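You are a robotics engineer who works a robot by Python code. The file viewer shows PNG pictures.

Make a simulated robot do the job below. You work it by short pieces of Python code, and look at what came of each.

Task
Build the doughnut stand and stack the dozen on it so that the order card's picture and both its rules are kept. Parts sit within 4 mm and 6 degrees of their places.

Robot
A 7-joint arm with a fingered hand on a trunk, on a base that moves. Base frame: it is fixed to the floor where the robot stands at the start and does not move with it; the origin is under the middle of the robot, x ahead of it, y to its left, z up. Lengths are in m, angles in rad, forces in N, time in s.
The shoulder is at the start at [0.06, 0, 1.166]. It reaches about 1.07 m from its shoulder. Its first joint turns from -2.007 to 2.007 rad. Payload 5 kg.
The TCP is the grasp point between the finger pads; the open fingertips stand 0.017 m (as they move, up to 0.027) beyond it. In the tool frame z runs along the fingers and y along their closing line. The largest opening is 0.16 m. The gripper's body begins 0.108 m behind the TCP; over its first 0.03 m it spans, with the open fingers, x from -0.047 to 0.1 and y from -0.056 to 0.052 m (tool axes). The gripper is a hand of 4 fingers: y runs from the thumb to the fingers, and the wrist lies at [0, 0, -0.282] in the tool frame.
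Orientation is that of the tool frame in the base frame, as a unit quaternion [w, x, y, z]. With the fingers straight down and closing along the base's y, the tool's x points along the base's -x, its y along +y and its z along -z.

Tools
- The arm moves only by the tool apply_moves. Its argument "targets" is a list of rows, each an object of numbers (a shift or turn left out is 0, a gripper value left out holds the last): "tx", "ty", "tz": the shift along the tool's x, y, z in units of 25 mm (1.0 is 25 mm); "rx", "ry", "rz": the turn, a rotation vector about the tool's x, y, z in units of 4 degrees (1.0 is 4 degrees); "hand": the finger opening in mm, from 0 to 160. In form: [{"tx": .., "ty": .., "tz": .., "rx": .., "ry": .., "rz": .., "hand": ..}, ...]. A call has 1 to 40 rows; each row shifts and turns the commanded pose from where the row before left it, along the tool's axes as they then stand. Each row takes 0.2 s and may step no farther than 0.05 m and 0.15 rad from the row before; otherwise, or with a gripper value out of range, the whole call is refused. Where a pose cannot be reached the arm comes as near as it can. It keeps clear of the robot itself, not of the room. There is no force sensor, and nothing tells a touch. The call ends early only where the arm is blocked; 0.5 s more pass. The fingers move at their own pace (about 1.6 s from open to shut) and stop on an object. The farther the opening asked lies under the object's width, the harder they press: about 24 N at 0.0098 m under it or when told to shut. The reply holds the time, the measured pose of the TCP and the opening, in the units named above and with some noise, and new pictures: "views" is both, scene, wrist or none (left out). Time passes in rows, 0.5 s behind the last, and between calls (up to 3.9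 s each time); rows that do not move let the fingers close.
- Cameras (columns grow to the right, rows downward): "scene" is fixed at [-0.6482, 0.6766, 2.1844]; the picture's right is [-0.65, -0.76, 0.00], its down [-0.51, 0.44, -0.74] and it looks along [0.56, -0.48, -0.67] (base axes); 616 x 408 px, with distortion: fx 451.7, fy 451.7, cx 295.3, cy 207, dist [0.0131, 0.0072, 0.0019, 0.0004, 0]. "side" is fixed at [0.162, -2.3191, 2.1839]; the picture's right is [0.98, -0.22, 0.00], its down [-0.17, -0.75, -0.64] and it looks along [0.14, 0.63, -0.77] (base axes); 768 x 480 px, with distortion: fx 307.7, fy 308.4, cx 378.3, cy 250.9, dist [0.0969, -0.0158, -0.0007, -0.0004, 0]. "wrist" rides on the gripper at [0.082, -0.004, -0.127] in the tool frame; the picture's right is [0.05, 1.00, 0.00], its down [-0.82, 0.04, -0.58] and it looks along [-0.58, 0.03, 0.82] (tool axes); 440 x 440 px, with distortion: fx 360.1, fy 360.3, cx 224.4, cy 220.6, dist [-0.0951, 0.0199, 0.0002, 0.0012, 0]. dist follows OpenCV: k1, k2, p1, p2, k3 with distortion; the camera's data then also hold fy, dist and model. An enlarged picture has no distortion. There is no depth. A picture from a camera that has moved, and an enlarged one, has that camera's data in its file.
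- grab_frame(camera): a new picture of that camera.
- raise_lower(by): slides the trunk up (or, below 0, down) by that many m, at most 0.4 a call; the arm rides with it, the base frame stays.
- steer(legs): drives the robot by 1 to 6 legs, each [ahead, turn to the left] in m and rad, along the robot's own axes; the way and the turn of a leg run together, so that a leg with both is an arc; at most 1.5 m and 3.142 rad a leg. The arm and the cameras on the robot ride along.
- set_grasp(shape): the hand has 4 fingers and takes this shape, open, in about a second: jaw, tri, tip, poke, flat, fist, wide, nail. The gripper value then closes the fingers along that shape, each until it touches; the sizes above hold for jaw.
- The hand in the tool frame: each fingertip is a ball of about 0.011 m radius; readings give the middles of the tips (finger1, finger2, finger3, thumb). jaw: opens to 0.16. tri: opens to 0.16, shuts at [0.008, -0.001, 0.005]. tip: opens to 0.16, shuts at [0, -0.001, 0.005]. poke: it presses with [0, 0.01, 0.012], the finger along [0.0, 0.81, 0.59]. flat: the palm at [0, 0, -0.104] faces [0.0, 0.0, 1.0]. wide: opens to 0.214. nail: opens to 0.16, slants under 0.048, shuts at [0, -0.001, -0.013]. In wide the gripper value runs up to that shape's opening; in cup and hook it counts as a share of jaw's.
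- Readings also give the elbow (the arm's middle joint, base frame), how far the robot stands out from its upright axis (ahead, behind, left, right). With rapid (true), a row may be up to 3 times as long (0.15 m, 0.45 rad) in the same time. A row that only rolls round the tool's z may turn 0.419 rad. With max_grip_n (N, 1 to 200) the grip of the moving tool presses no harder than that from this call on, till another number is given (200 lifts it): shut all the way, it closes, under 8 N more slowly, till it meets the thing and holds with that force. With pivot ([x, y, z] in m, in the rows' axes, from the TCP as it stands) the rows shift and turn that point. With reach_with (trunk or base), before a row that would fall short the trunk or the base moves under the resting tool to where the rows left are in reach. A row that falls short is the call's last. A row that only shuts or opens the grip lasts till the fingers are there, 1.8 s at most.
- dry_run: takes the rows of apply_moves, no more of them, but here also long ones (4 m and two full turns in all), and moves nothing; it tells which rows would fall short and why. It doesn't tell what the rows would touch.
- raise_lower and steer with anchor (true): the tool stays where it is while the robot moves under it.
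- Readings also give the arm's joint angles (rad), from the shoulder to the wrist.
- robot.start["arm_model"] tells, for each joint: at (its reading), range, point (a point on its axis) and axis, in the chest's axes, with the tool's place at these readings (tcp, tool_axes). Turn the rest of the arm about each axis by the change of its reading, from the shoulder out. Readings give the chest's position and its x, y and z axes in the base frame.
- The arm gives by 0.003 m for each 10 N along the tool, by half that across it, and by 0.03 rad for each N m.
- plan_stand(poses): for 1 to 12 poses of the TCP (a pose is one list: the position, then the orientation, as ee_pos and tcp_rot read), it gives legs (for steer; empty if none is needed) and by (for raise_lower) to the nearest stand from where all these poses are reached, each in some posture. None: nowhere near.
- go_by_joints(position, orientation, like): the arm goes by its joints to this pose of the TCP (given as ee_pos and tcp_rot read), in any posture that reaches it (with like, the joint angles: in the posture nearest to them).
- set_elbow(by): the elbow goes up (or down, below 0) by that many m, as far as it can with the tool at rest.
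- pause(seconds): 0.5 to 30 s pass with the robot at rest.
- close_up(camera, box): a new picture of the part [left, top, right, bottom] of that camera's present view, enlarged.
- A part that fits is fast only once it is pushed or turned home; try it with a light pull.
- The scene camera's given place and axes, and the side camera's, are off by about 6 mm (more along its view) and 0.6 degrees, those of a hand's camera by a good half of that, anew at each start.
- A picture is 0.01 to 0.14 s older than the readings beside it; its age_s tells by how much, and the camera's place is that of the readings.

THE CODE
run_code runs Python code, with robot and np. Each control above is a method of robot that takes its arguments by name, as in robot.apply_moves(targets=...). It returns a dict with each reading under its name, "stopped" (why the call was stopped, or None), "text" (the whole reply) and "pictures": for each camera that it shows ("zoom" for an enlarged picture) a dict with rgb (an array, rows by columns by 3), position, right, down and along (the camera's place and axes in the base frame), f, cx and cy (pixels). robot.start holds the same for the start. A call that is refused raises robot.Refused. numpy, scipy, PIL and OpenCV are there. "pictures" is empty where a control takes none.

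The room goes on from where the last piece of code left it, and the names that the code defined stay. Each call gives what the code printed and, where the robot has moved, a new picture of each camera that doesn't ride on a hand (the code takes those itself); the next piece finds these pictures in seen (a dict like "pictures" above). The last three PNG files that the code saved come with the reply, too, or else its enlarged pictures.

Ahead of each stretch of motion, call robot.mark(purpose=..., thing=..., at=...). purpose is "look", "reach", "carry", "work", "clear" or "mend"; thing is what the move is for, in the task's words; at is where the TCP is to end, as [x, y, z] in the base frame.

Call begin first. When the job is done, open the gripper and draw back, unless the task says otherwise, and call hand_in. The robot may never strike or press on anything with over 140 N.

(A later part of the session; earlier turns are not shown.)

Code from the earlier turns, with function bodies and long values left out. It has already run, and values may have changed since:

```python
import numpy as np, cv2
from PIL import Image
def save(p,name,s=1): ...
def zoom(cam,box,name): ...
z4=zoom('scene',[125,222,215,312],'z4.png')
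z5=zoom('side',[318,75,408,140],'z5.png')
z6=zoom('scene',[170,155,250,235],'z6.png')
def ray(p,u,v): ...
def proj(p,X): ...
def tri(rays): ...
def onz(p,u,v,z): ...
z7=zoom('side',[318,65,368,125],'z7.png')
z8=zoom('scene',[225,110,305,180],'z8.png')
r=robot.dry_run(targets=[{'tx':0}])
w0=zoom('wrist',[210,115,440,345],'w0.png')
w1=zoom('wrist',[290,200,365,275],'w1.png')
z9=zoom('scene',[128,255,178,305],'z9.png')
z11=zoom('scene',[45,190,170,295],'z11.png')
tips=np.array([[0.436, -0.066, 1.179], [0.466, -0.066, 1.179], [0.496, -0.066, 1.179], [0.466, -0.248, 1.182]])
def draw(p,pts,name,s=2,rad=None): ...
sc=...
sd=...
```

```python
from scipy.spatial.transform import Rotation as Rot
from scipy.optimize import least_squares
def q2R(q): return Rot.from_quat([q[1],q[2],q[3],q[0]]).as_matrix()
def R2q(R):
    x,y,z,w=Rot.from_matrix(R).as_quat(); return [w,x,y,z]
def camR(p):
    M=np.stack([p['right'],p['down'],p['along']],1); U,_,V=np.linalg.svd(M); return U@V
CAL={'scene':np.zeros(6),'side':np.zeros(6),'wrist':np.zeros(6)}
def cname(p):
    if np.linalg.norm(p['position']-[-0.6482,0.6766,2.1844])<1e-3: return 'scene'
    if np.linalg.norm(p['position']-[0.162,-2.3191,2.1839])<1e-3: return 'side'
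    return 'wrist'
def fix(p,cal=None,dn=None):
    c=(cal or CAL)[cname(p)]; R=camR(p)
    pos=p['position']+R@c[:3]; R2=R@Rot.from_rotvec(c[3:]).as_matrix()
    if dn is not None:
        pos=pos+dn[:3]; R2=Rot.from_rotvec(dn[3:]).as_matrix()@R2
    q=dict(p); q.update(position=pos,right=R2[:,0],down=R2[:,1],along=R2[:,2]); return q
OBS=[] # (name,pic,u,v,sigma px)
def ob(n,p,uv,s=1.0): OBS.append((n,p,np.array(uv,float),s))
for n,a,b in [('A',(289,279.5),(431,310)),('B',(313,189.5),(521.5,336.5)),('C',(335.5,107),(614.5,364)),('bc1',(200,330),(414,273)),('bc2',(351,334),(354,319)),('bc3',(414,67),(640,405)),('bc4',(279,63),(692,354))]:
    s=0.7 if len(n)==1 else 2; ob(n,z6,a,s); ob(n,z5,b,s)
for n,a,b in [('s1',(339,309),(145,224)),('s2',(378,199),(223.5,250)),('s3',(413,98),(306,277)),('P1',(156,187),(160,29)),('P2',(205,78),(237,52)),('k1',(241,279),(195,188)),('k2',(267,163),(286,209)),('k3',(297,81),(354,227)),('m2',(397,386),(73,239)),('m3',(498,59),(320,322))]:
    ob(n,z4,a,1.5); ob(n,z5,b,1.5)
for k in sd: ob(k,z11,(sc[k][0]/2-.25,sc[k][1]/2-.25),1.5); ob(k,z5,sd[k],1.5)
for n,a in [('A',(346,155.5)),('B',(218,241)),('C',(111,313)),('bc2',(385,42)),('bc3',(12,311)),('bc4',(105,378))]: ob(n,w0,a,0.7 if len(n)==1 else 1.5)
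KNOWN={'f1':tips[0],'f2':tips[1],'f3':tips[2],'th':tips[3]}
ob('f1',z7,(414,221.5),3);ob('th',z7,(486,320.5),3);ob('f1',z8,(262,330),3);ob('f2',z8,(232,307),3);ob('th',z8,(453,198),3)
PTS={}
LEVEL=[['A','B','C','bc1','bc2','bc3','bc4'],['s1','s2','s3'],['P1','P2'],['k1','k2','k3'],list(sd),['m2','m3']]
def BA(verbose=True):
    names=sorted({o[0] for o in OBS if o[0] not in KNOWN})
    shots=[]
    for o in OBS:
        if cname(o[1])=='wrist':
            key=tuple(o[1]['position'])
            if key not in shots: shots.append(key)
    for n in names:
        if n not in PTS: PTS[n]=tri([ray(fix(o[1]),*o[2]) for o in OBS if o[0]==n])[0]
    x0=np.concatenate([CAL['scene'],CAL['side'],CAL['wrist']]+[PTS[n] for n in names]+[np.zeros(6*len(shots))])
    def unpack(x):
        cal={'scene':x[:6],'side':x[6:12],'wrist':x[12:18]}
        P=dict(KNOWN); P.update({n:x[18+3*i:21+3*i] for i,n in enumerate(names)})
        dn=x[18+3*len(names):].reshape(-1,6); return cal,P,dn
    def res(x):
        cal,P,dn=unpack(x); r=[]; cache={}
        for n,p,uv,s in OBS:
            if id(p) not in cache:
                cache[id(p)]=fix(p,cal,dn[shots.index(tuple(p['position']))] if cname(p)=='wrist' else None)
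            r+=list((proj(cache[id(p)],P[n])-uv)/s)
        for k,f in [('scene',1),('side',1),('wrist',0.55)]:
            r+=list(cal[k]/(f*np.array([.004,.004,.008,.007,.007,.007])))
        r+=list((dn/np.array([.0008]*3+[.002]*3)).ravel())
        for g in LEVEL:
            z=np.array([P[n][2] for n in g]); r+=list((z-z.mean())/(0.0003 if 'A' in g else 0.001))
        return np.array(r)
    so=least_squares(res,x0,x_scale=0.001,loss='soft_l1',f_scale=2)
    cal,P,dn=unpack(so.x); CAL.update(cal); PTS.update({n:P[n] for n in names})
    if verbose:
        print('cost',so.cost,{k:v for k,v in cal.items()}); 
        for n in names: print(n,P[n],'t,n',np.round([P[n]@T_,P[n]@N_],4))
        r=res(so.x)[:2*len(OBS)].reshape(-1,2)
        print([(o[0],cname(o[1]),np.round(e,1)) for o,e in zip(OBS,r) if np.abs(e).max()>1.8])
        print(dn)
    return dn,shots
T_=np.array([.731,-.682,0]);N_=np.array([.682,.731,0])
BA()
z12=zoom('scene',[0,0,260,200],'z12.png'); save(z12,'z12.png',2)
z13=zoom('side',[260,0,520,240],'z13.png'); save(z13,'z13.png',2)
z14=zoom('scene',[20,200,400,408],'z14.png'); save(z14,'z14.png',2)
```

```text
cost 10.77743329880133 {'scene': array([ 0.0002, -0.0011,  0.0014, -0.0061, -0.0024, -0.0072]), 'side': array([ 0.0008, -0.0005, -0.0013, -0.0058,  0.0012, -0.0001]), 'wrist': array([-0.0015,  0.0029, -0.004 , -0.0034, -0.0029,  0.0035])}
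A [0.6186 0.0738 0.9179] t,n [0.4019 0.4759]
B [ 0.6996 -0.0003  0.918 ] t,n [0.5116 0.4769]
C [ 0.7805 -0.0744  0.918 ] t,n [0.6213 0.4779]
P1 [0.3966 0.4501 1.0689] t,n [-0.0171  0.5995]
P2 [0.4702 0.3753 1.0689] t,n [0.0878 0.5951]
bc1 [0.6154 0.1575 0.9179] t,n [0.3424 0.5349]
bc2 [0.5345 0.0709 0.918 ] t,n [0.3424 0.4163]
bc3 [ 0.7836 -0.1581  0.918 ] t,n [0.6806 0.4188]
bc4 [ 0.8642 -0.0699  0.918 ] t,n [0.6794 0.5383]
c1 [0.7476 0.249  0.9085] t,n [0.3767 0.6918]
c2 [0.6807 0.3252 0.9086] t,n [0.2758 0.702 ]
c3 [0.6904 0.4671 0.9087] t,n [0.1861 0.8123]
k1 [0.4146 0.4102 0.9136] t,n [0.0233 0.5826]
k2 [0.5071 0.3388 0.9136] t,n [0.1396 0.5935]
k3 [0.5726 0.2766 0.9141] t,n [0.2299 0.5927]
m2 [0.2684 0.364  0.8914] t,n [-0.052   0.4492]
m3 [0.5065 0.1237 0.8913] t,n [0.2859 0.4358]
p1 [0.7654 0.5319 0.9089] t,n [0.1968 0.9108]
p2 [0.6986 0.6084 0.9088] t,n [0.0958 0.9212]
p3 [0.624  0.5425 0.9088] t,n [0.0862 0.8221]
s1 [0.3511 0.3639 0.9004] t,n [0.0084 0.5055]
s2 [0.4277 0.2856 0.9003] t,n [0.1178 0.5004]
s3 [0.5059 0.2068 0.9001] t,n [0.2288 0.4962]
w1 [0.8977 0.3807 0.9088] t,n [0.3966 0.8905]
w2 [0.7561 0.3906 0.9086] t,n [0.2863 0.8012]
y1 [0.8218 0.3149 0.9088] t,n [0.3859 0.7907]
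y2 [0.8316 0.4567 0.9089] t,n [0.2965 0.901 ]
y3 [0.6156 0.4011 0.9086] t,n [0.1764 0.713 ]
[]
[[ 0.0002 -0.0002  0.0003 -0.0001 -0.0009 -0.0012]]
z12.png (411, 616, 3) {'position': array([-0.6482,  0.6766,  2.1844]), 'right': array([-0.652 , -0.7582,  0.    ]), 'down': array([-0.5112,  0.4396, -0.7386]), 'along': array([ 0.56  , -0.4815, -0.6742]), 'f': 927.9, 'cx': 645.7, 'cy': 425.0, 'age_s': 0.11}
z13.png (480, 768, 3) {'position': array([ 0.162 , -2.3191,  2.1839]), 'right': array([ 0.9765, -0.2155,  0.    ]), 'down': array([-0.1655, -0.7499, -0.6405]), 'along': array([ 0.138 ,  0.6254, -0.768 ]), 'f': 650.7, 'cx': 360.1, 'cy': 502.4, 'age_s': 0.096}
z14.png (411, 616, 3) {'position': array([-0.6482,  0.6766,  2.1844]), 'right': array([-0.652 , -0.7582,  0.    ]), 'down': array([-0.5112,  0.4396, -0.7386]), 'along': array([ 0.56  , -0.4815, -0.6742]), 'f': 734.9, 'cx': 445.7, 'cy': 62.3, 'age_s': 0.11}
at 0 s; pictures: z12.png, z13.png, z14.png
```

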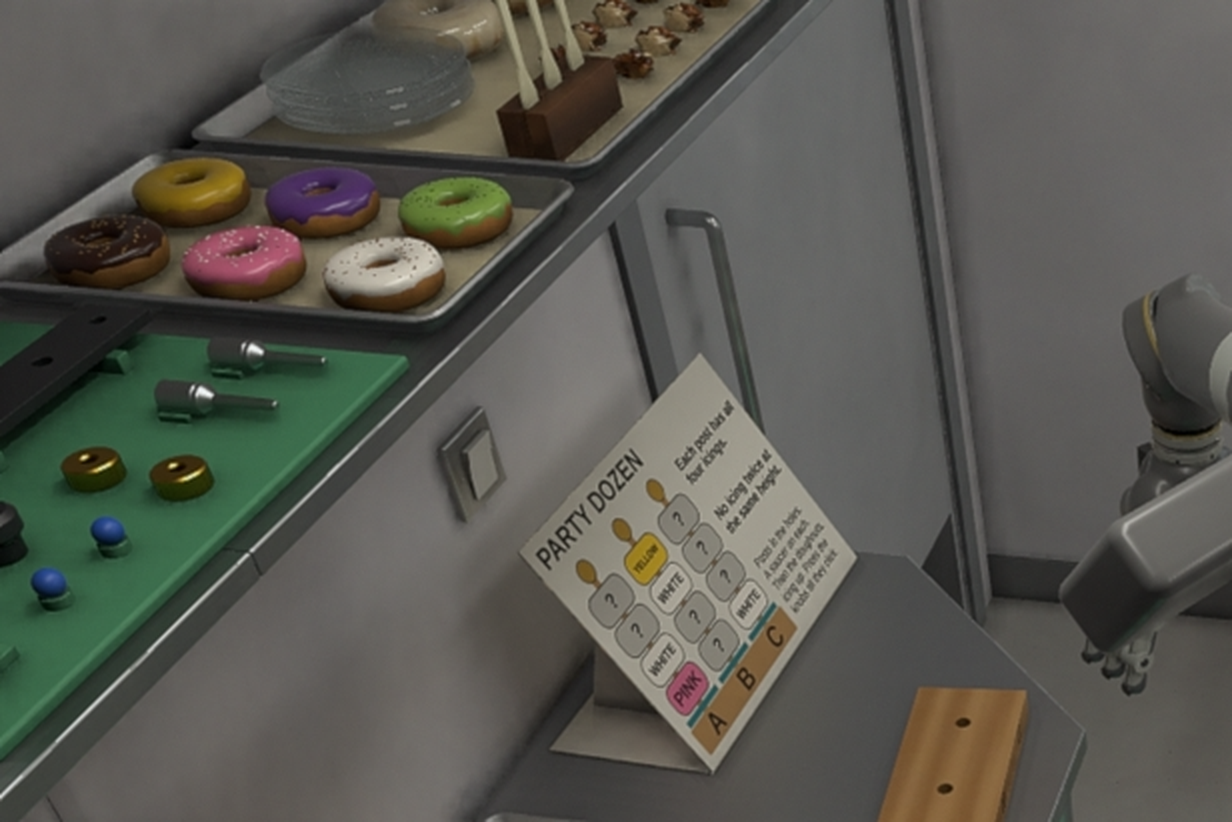

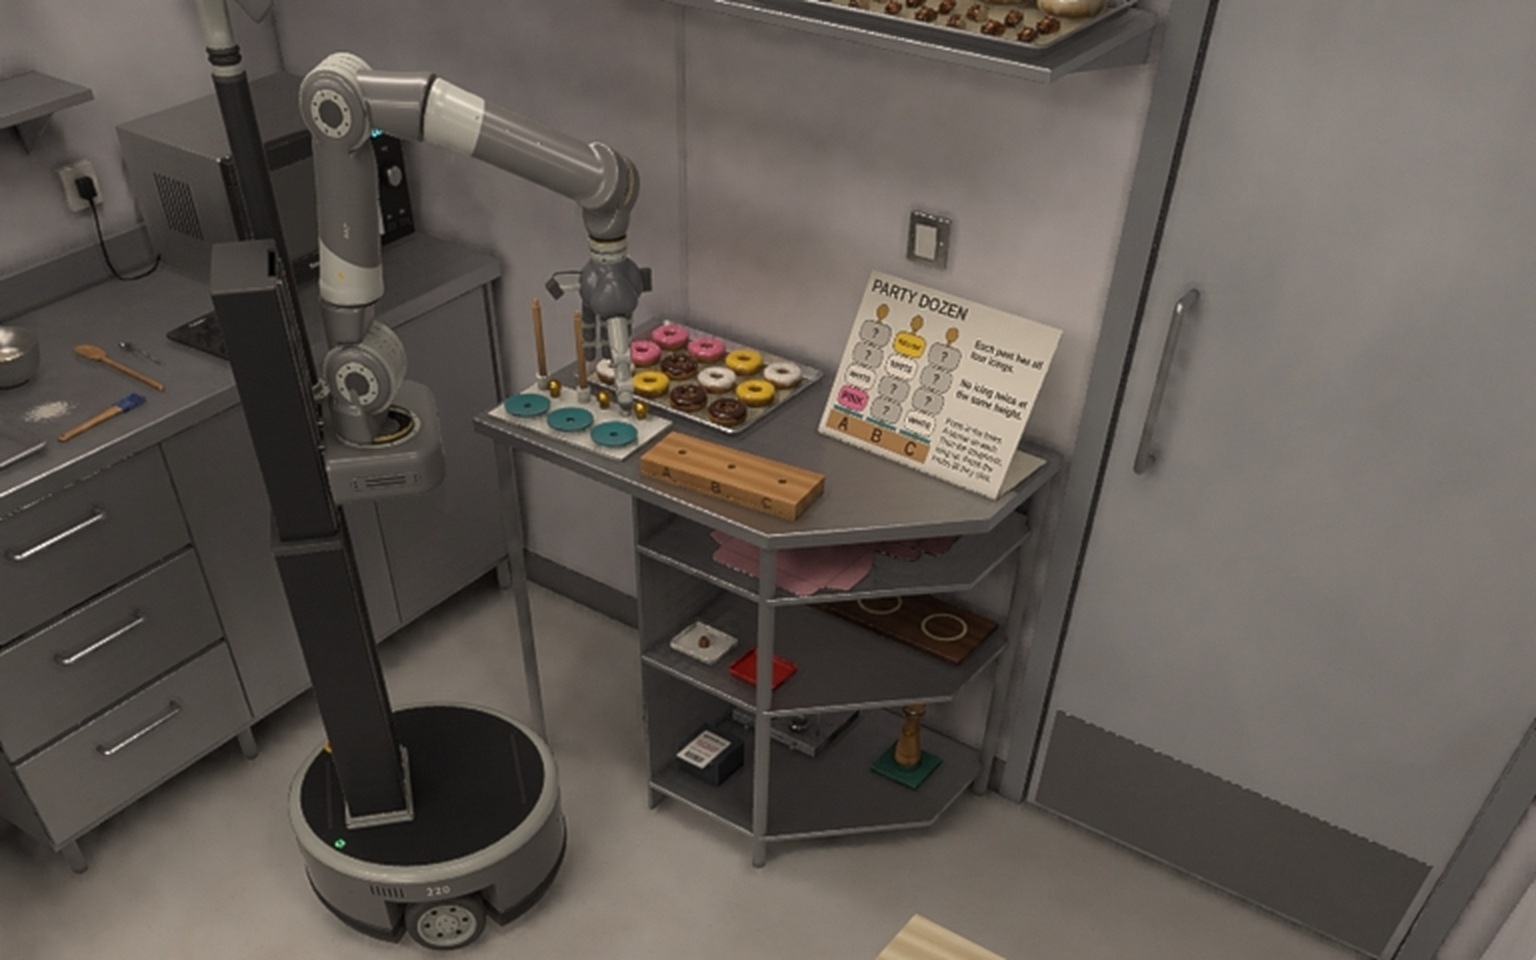

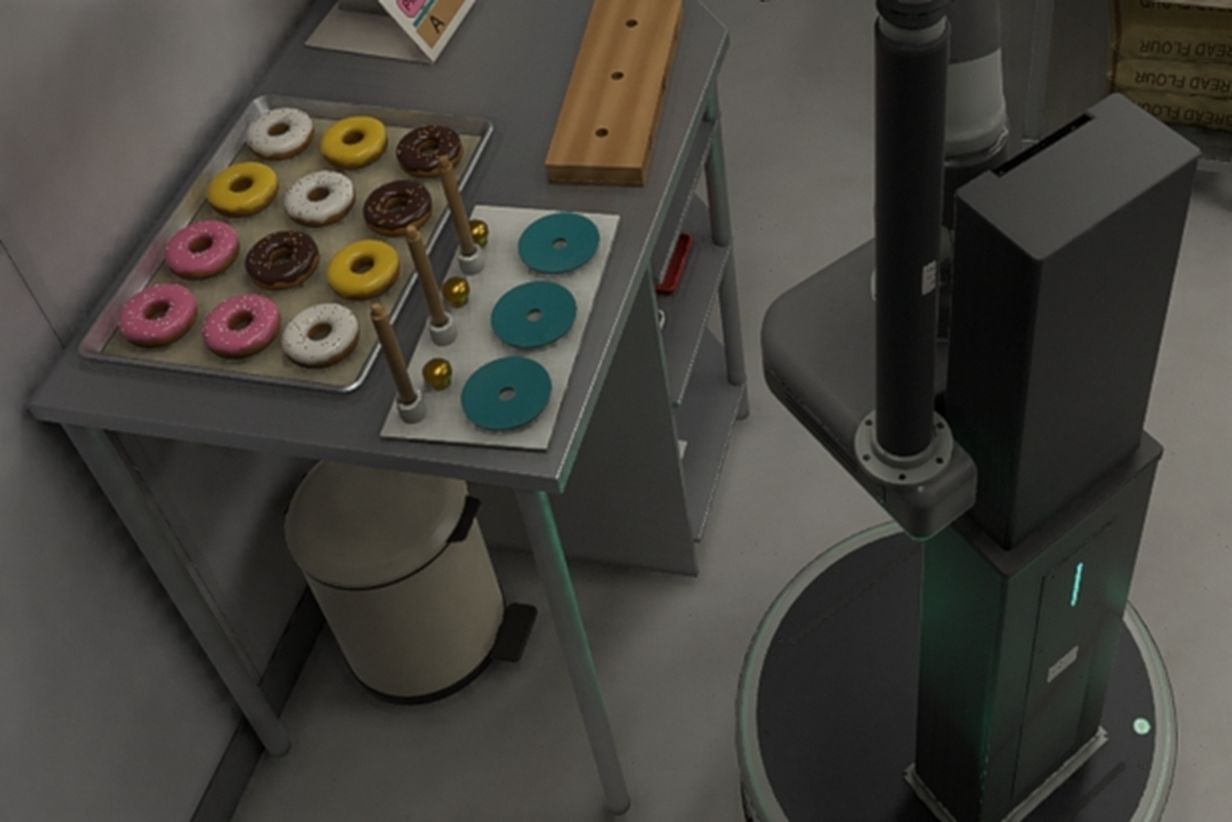

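```python
def h(uv): return (uv[0]/2-.25,uv[1]/2-.25)
F12,F13,F14=fix(z12),fix(z13),fix(z14)
def show(n,X): print(n,X,'tn',np.round([X@T_,X@N_],3))
for n,a,b in [('tabFL',(558,484),(474,420)),('tabFR',(728,38),(768,537)),('leg foot',(618,808),(545,752)),('panel foot',(697,574),(651,808)),('legR foot',(738,415),(758,865)),('cardBL',(434,62),(819,432)),('trayFR',(492,122),(731,430))]:
    X,e=tri([ray(F14,*h(a)),ray(F13,*h(b))]); show(n,X);print(e)
for n,a,b in [('cardTL',(519,552),(873,271)),('cardTR',(701,353),(1062,331)),('cardBR',(858,556),(995,497))]:
    X,e=tri([ray(F12,*h(a)),ray(F13,*h(b))]); show(n,X);print(e)
show('legfoot',onz(F14,*h((618,808)),0.0)); show('tabBL',onz(F14,*h((28,410)),0.885)); show('pedal',onz(F14,*h((530,630)),0.03))
# shelf front edge: intersect planes
def plane(p,a,b):
    o,d1=ray(p,*h(a));_,d2=ray(p,*h(b)); n=np.cross(d1,d2); return n/np.linalg.norm(n),o
n1,o1=plane(F12,(0,775),(812,0)); n2,o2=plane(F13,(680,0),(1048,70))
d=np.cross(n1,n2); d/=np.linalg.norm(d); X=np.linalg.lstsq(np.array([n1,n2,T_]),[n1@o1,n2@o2,0.3],rcond=None)[0]; show('shelf edge',X); print(d)
AM=robot.start['arm_model']
AT=np.array(AM['at']);AP=np.array(AM['point']);AA=np.array(AM['axis']);AA/=np.linalg.norm(AA,axis=1)[:,None];RNG=np.array(AM['range'])
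def FK(q,full=False):
    R=np.eye(3);t=np.zeros(3);pts=[];axs=[]
    for i in range(7):
        pts.append(R@AP[i]+t);axs.append(R@AA[i])
        Ri=Rot.from_rotvec(AA[i]*(q[i]-AT[i])).as_matrix()
        t=t+R@(AP[i]-Ri@AP[i]);R=R@Ri
    p=R@np.array(AM['tcp'])+t;Rt=R@np.array(AM['tool_axes']).T
    return (p,Rt,np.array(pts),np.array(axs)) if full else (p,Rt)
def Rdown(psi,tilt=0):
    a=np.radians(psi); R=np.array([[-np.cos(a),-np.sin(a),0],[-np.sin(a),np.cos(a),0],[0,0,-1]]).T
    return R@Rot.from_rotvec([0,-np.radians(tilt),0]).as_matrix()
print(Rdown(0),Rdown(0,30)[:,2])
p,R,pts,axs=FK([0,0,0,0.0,0,0,0],True); print(p,R,pts,axs)
for k in ['w1','y2','p2','y1']:
    print(k,robot.plan_stand(poses=[list(PTS[k])+R2q(Rdown(0))])['text'])
poses=[list(map(float,list(PTS[k])+R2q(Rdown(0)))) for k in ['w1','y2','p2','p1','s1']]+[list(map(float,list(PTS['C']+[0,0,0.22])+R2q(Rdown(0))))]
print(robot.plan_stand(poses=poses)['text'])
```

```text
tabFL [0.2364 0.3753 0.8759] tn [-0.083  0.436]
[0.0017, 0.0017]
tabFR [ 0.723  -0.1876  0.8732] tn [0.656 0.356]
[0.0041, 0.0041]
leg foot [ 0.2959  0.3904 -0.0183] tn [-0.05   0.487]
[0.0016, 0.0016]
panel foot [0.5225 0.0907 0.0059] tn [0.32  0.423]
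[0.0012, 0.0012]
legR foot [ 0.7395 -0.1507 -0.0037] tn [0.643 0.394]
[0.0037, 0.0037]
cardBL [0.918  0.1583 0.8858] tn [0.563 0.742]
[0.0011, 0.0011]
trayFR [0.7365 0.1658 0.9063] tn [0.425 0.623]
[0.0017, 0.0017]
cardTL [1.035  0.2512 1.1462] tn [0.585 0.889]
[0.0005, 0.0005]
cardTR [ 1.2908 -0.0783  1.1481] tn [0.997 0.823]
[0.0004, 0.0004]
cardBR [ 1.1731 -0.1701  0.8915] tn [0.974 0.676]
[0.0009, 0.0009]
legfoot [0.2897 0.3931 0.    ] tn [-0.056  0.485]
tabBL [0.6756 0.7635 0.885 ] tn [-0.027  1.019]
pedal [0.5997 0.3537 0.03  ] tn [0.197 0.668]
shelf edge [0.6674 0.2755 1.584 ] tn [0.3   0.657]
[ 0.6182 -0.7855  0.0275]
[[-1.  0.  0.]
 [ 0.  1.  0.]
 [ 0.  0. -1.]] [ 0.5    0.    -0.866]
[ 0.0602 -0.      1.0617] [[-0.     -1.      0.0001]
 [ 1.     -0.      0.    ]
 [-0.      0.0001  1.    ]] [[ 0.06    0.     -0.0999]
 [ 0.06    0.      0.0001]
 [ 0.0599 -0.0001  0.1161]
 [ 0.0996 -0.      0.387 ]
 [ 0.0601 -0.      0.5128]
 [ 0.0601 -0.      0.78  ]
 [ 0.0601 -0.      0.85  ]] [[ 0.      0.     -1.    ]
 [ 0.0001  1.      0.    ]
 [-0.     -0.0001  1.    ]
 [-0.      1.     -0.    ]
 [ 0.0001  0.0001  1.    ]
 [-0.      0.8659  0.5002]
 [ 0.0001  0.      1.    ]]
w1 legs: None
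by: None
y2 legs: [[0.0, 0.464], [0.1677, 0.0], [0.0, -0.464]]
by: 0.0
p2 legs: [[0.0, 0.464], [0.1677, 0.0], [0.0, -0.464]]
by: 0.0
y1 legs: [[0.0, 0.464], [0.1677, 0.0], [0.0, -0.464]]
by: 0.0
legs: None
by: None
at 0 s; pictures: scene, side
```

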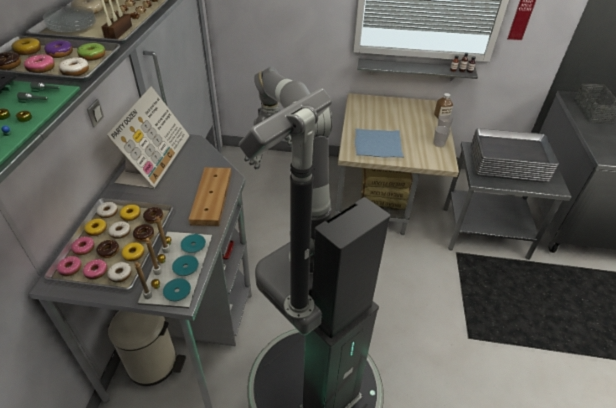

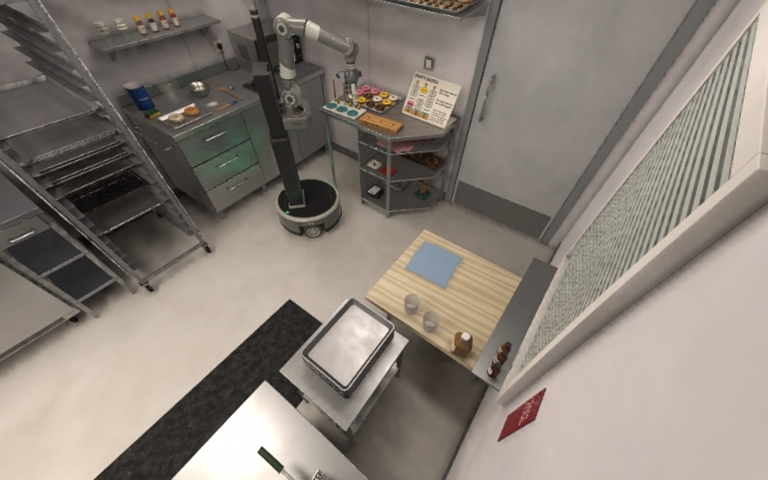

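```python
show('chest',onz(F14,*h((765,335)),1.04)); show('chest',onz(F14,*h((800,285)),1.04)); show('baseedge',onz(F14,*h((738,740)),0.25));show('baseedge',onz(F14,*h((830,550)),0.25))
robot.mark(purpose='reach',thing='posts',at=[0.64,0.2,1.184])
r=robot.steer(legs=[[0.178,0.62]]); print(r['text'])
w=robot.grab_frame(camera='wrist')['pictures']['wrist']; save(w,'w.png',2)
```

```text
chest [0.1414 0.1662 1.04  ] tn [-0.01   0.218]
chest [0.1708 0.0996 1.04  ] tn [0.057 0.189]
baseedge [0.1549 0.255  0.25  ] tn [-0.061  0.292]
baseedge [ 0.2983 -0.0161  0.25  ] tn [0.229 0.192]
time_s: 2.3
ee_pos: [0.6368, 0.1917, 1.1862]
tcp_rot: [0.001, -0.3, 0.954, 0.0]
grip_width: 0.1602
shape: jaw
fingertips: [[0.0299, 0.0897, 0.0067], [0.0, 0.09, 0.0055], [-0.0296, 0.0893, 0.0056], [-0.0004, -0.0917, 0.0044]]
joint angles: [0.272, 0.023, -0.096, 1.862, -0.429, 1.491, -2.372]
elbow: [0.2609, 0.0948, 1.5512]
trunk travel left (down, up): [-0.775, 0.215]
robot x, y, heading: [0.1643, 0.0518, 0.61]
stands out: [0.533, 0.302, 0.345, 0.345]
chest position: [0.1658, 0.0523, 1.1668]
chest axes: [[0.8196, 0.5729, -0.0004], [-0.5729, 0.8196, -0.0002], [0.0002, 0.0004, 1.0]]
at 2 s; pictures: scene, side, w.png
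```

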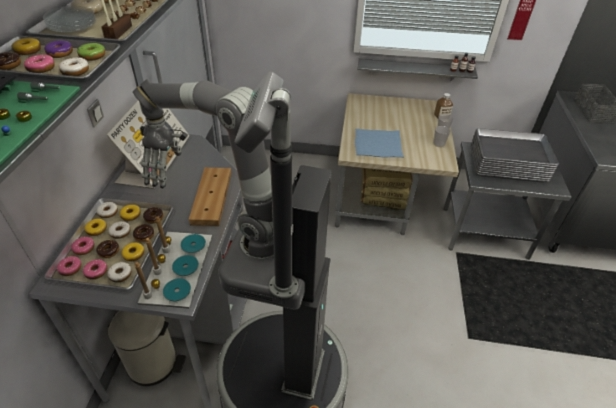

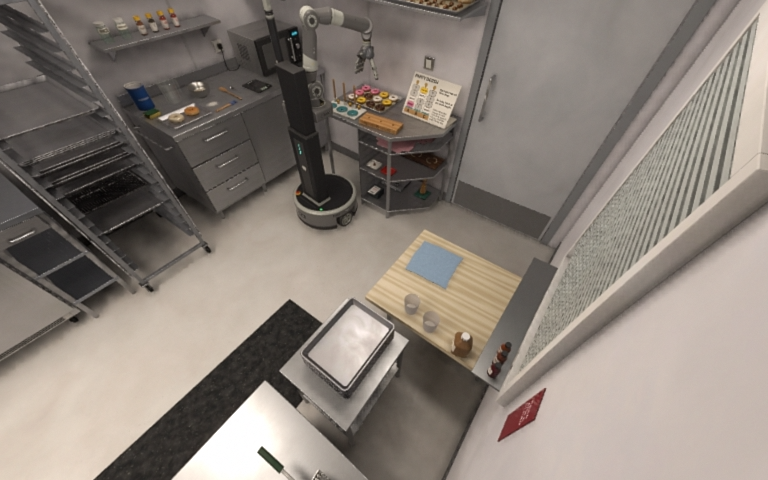

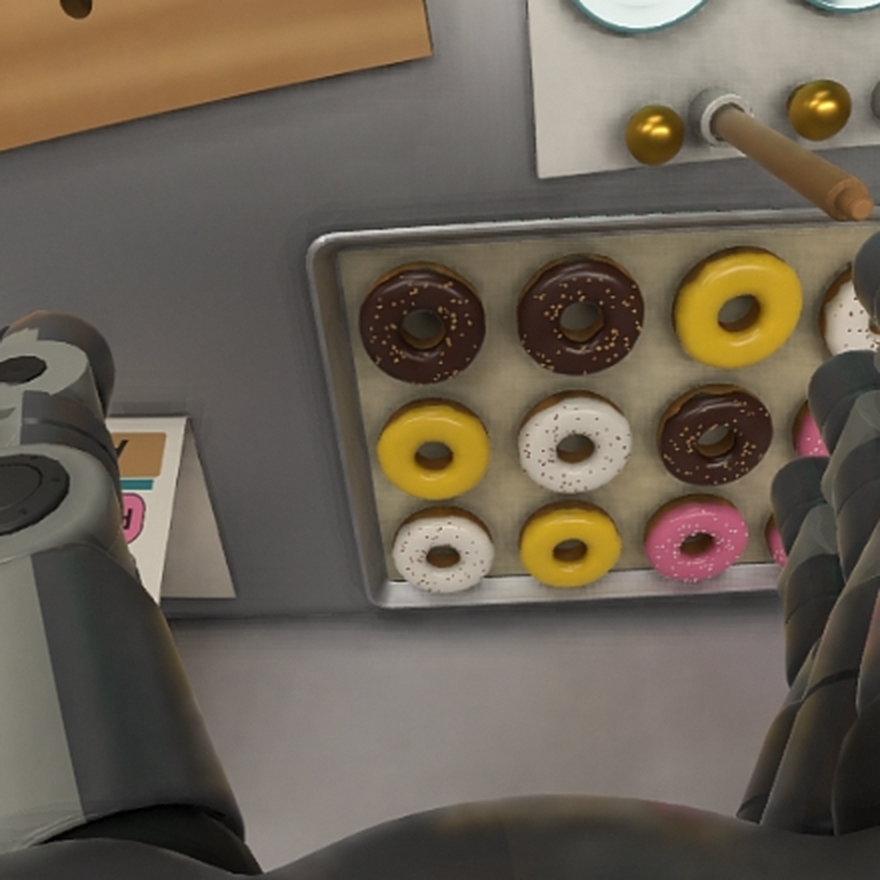

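```python
def zm(cam,box,name=None,s=2):
    p=robot.close_up(camera=cam,box=[float(b) for b in box])['pictures']['zoom']
    if name: save(p,name,s)
    return p
wa=zm('wrist',[300,0,440,140],'wa.png')
wb=zm('wrist',[150,95,410,315],'wb.png')
wc=zm('wrist',[0,0,280,120],'wc.png')
R1=r
```

```text
at 2 s; pictures: wa.png, wb.png, wc.png
```

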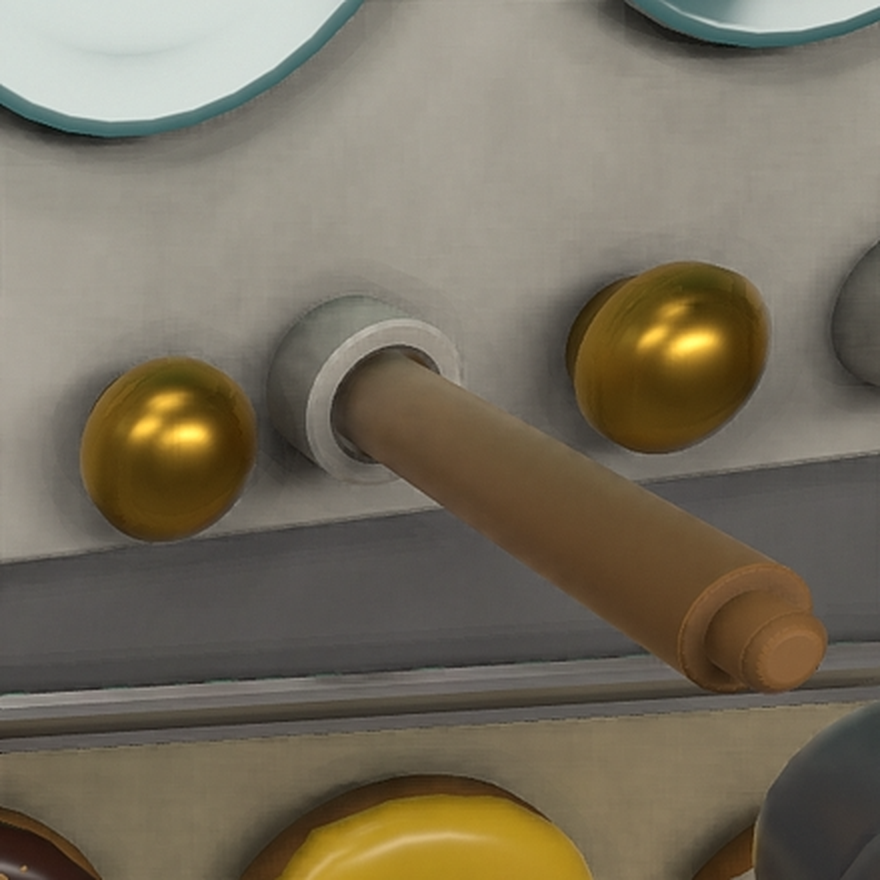

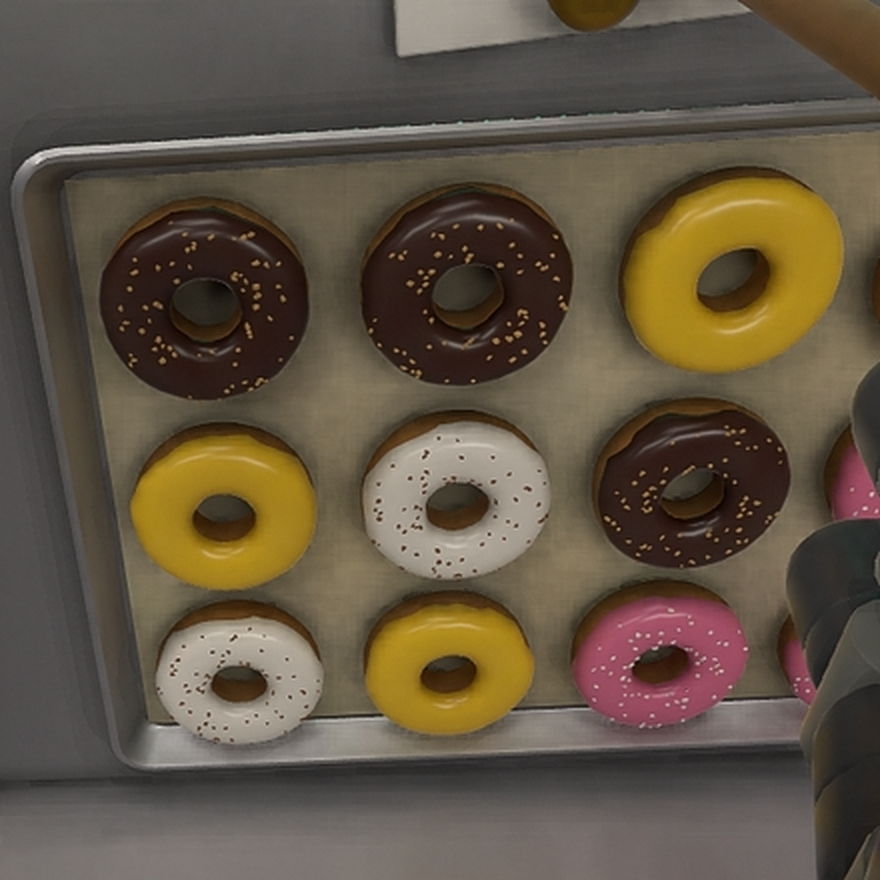

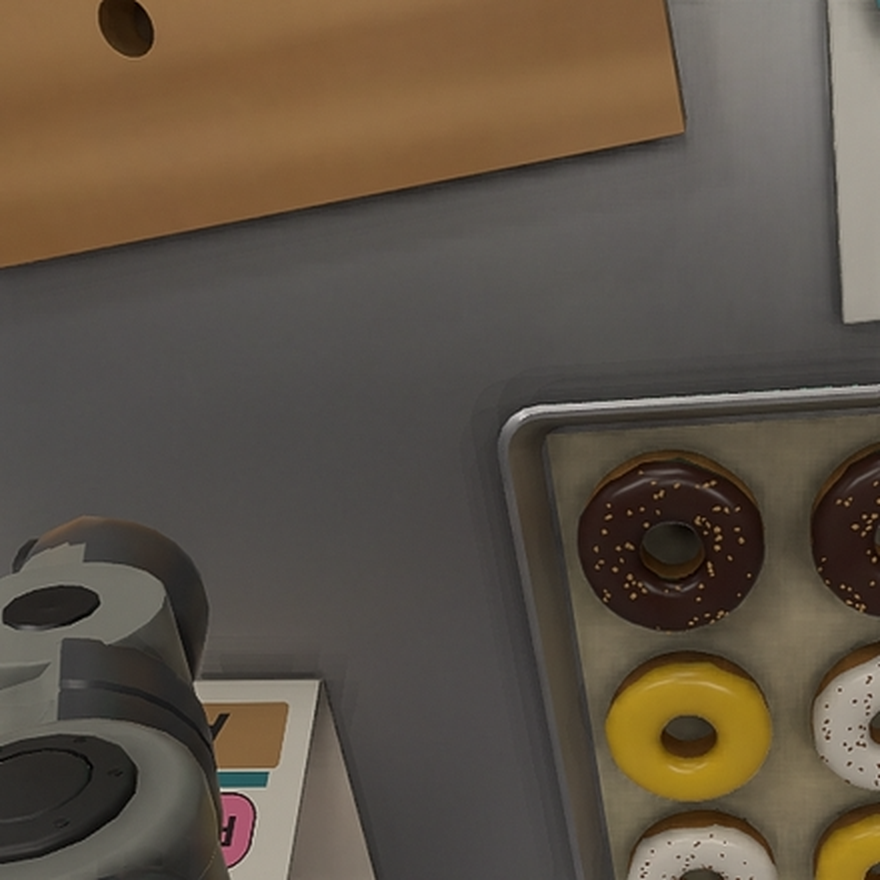

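```python
sa=zm('scene',[105,125,205,195],'sa.png')
sb=zm('side',[322,50,402,115],'sb.png')
sc_=zm('scene',[110,228,200,308],'sc.png')
print(robot.dry_run(targets=[{'tx':0}])['text'])
```

```text
every row is in reach
fingertips at the last pose, as now bent (base frame): [[0.56, 0.247, 1.18], [0.584, 0.265, 1.18], [0.609, 0.282, 1.18], [0.689, 0.115, 1.182]]
at 2 s; pictures: scene, side, sa.png, sb.png, sc.png
```

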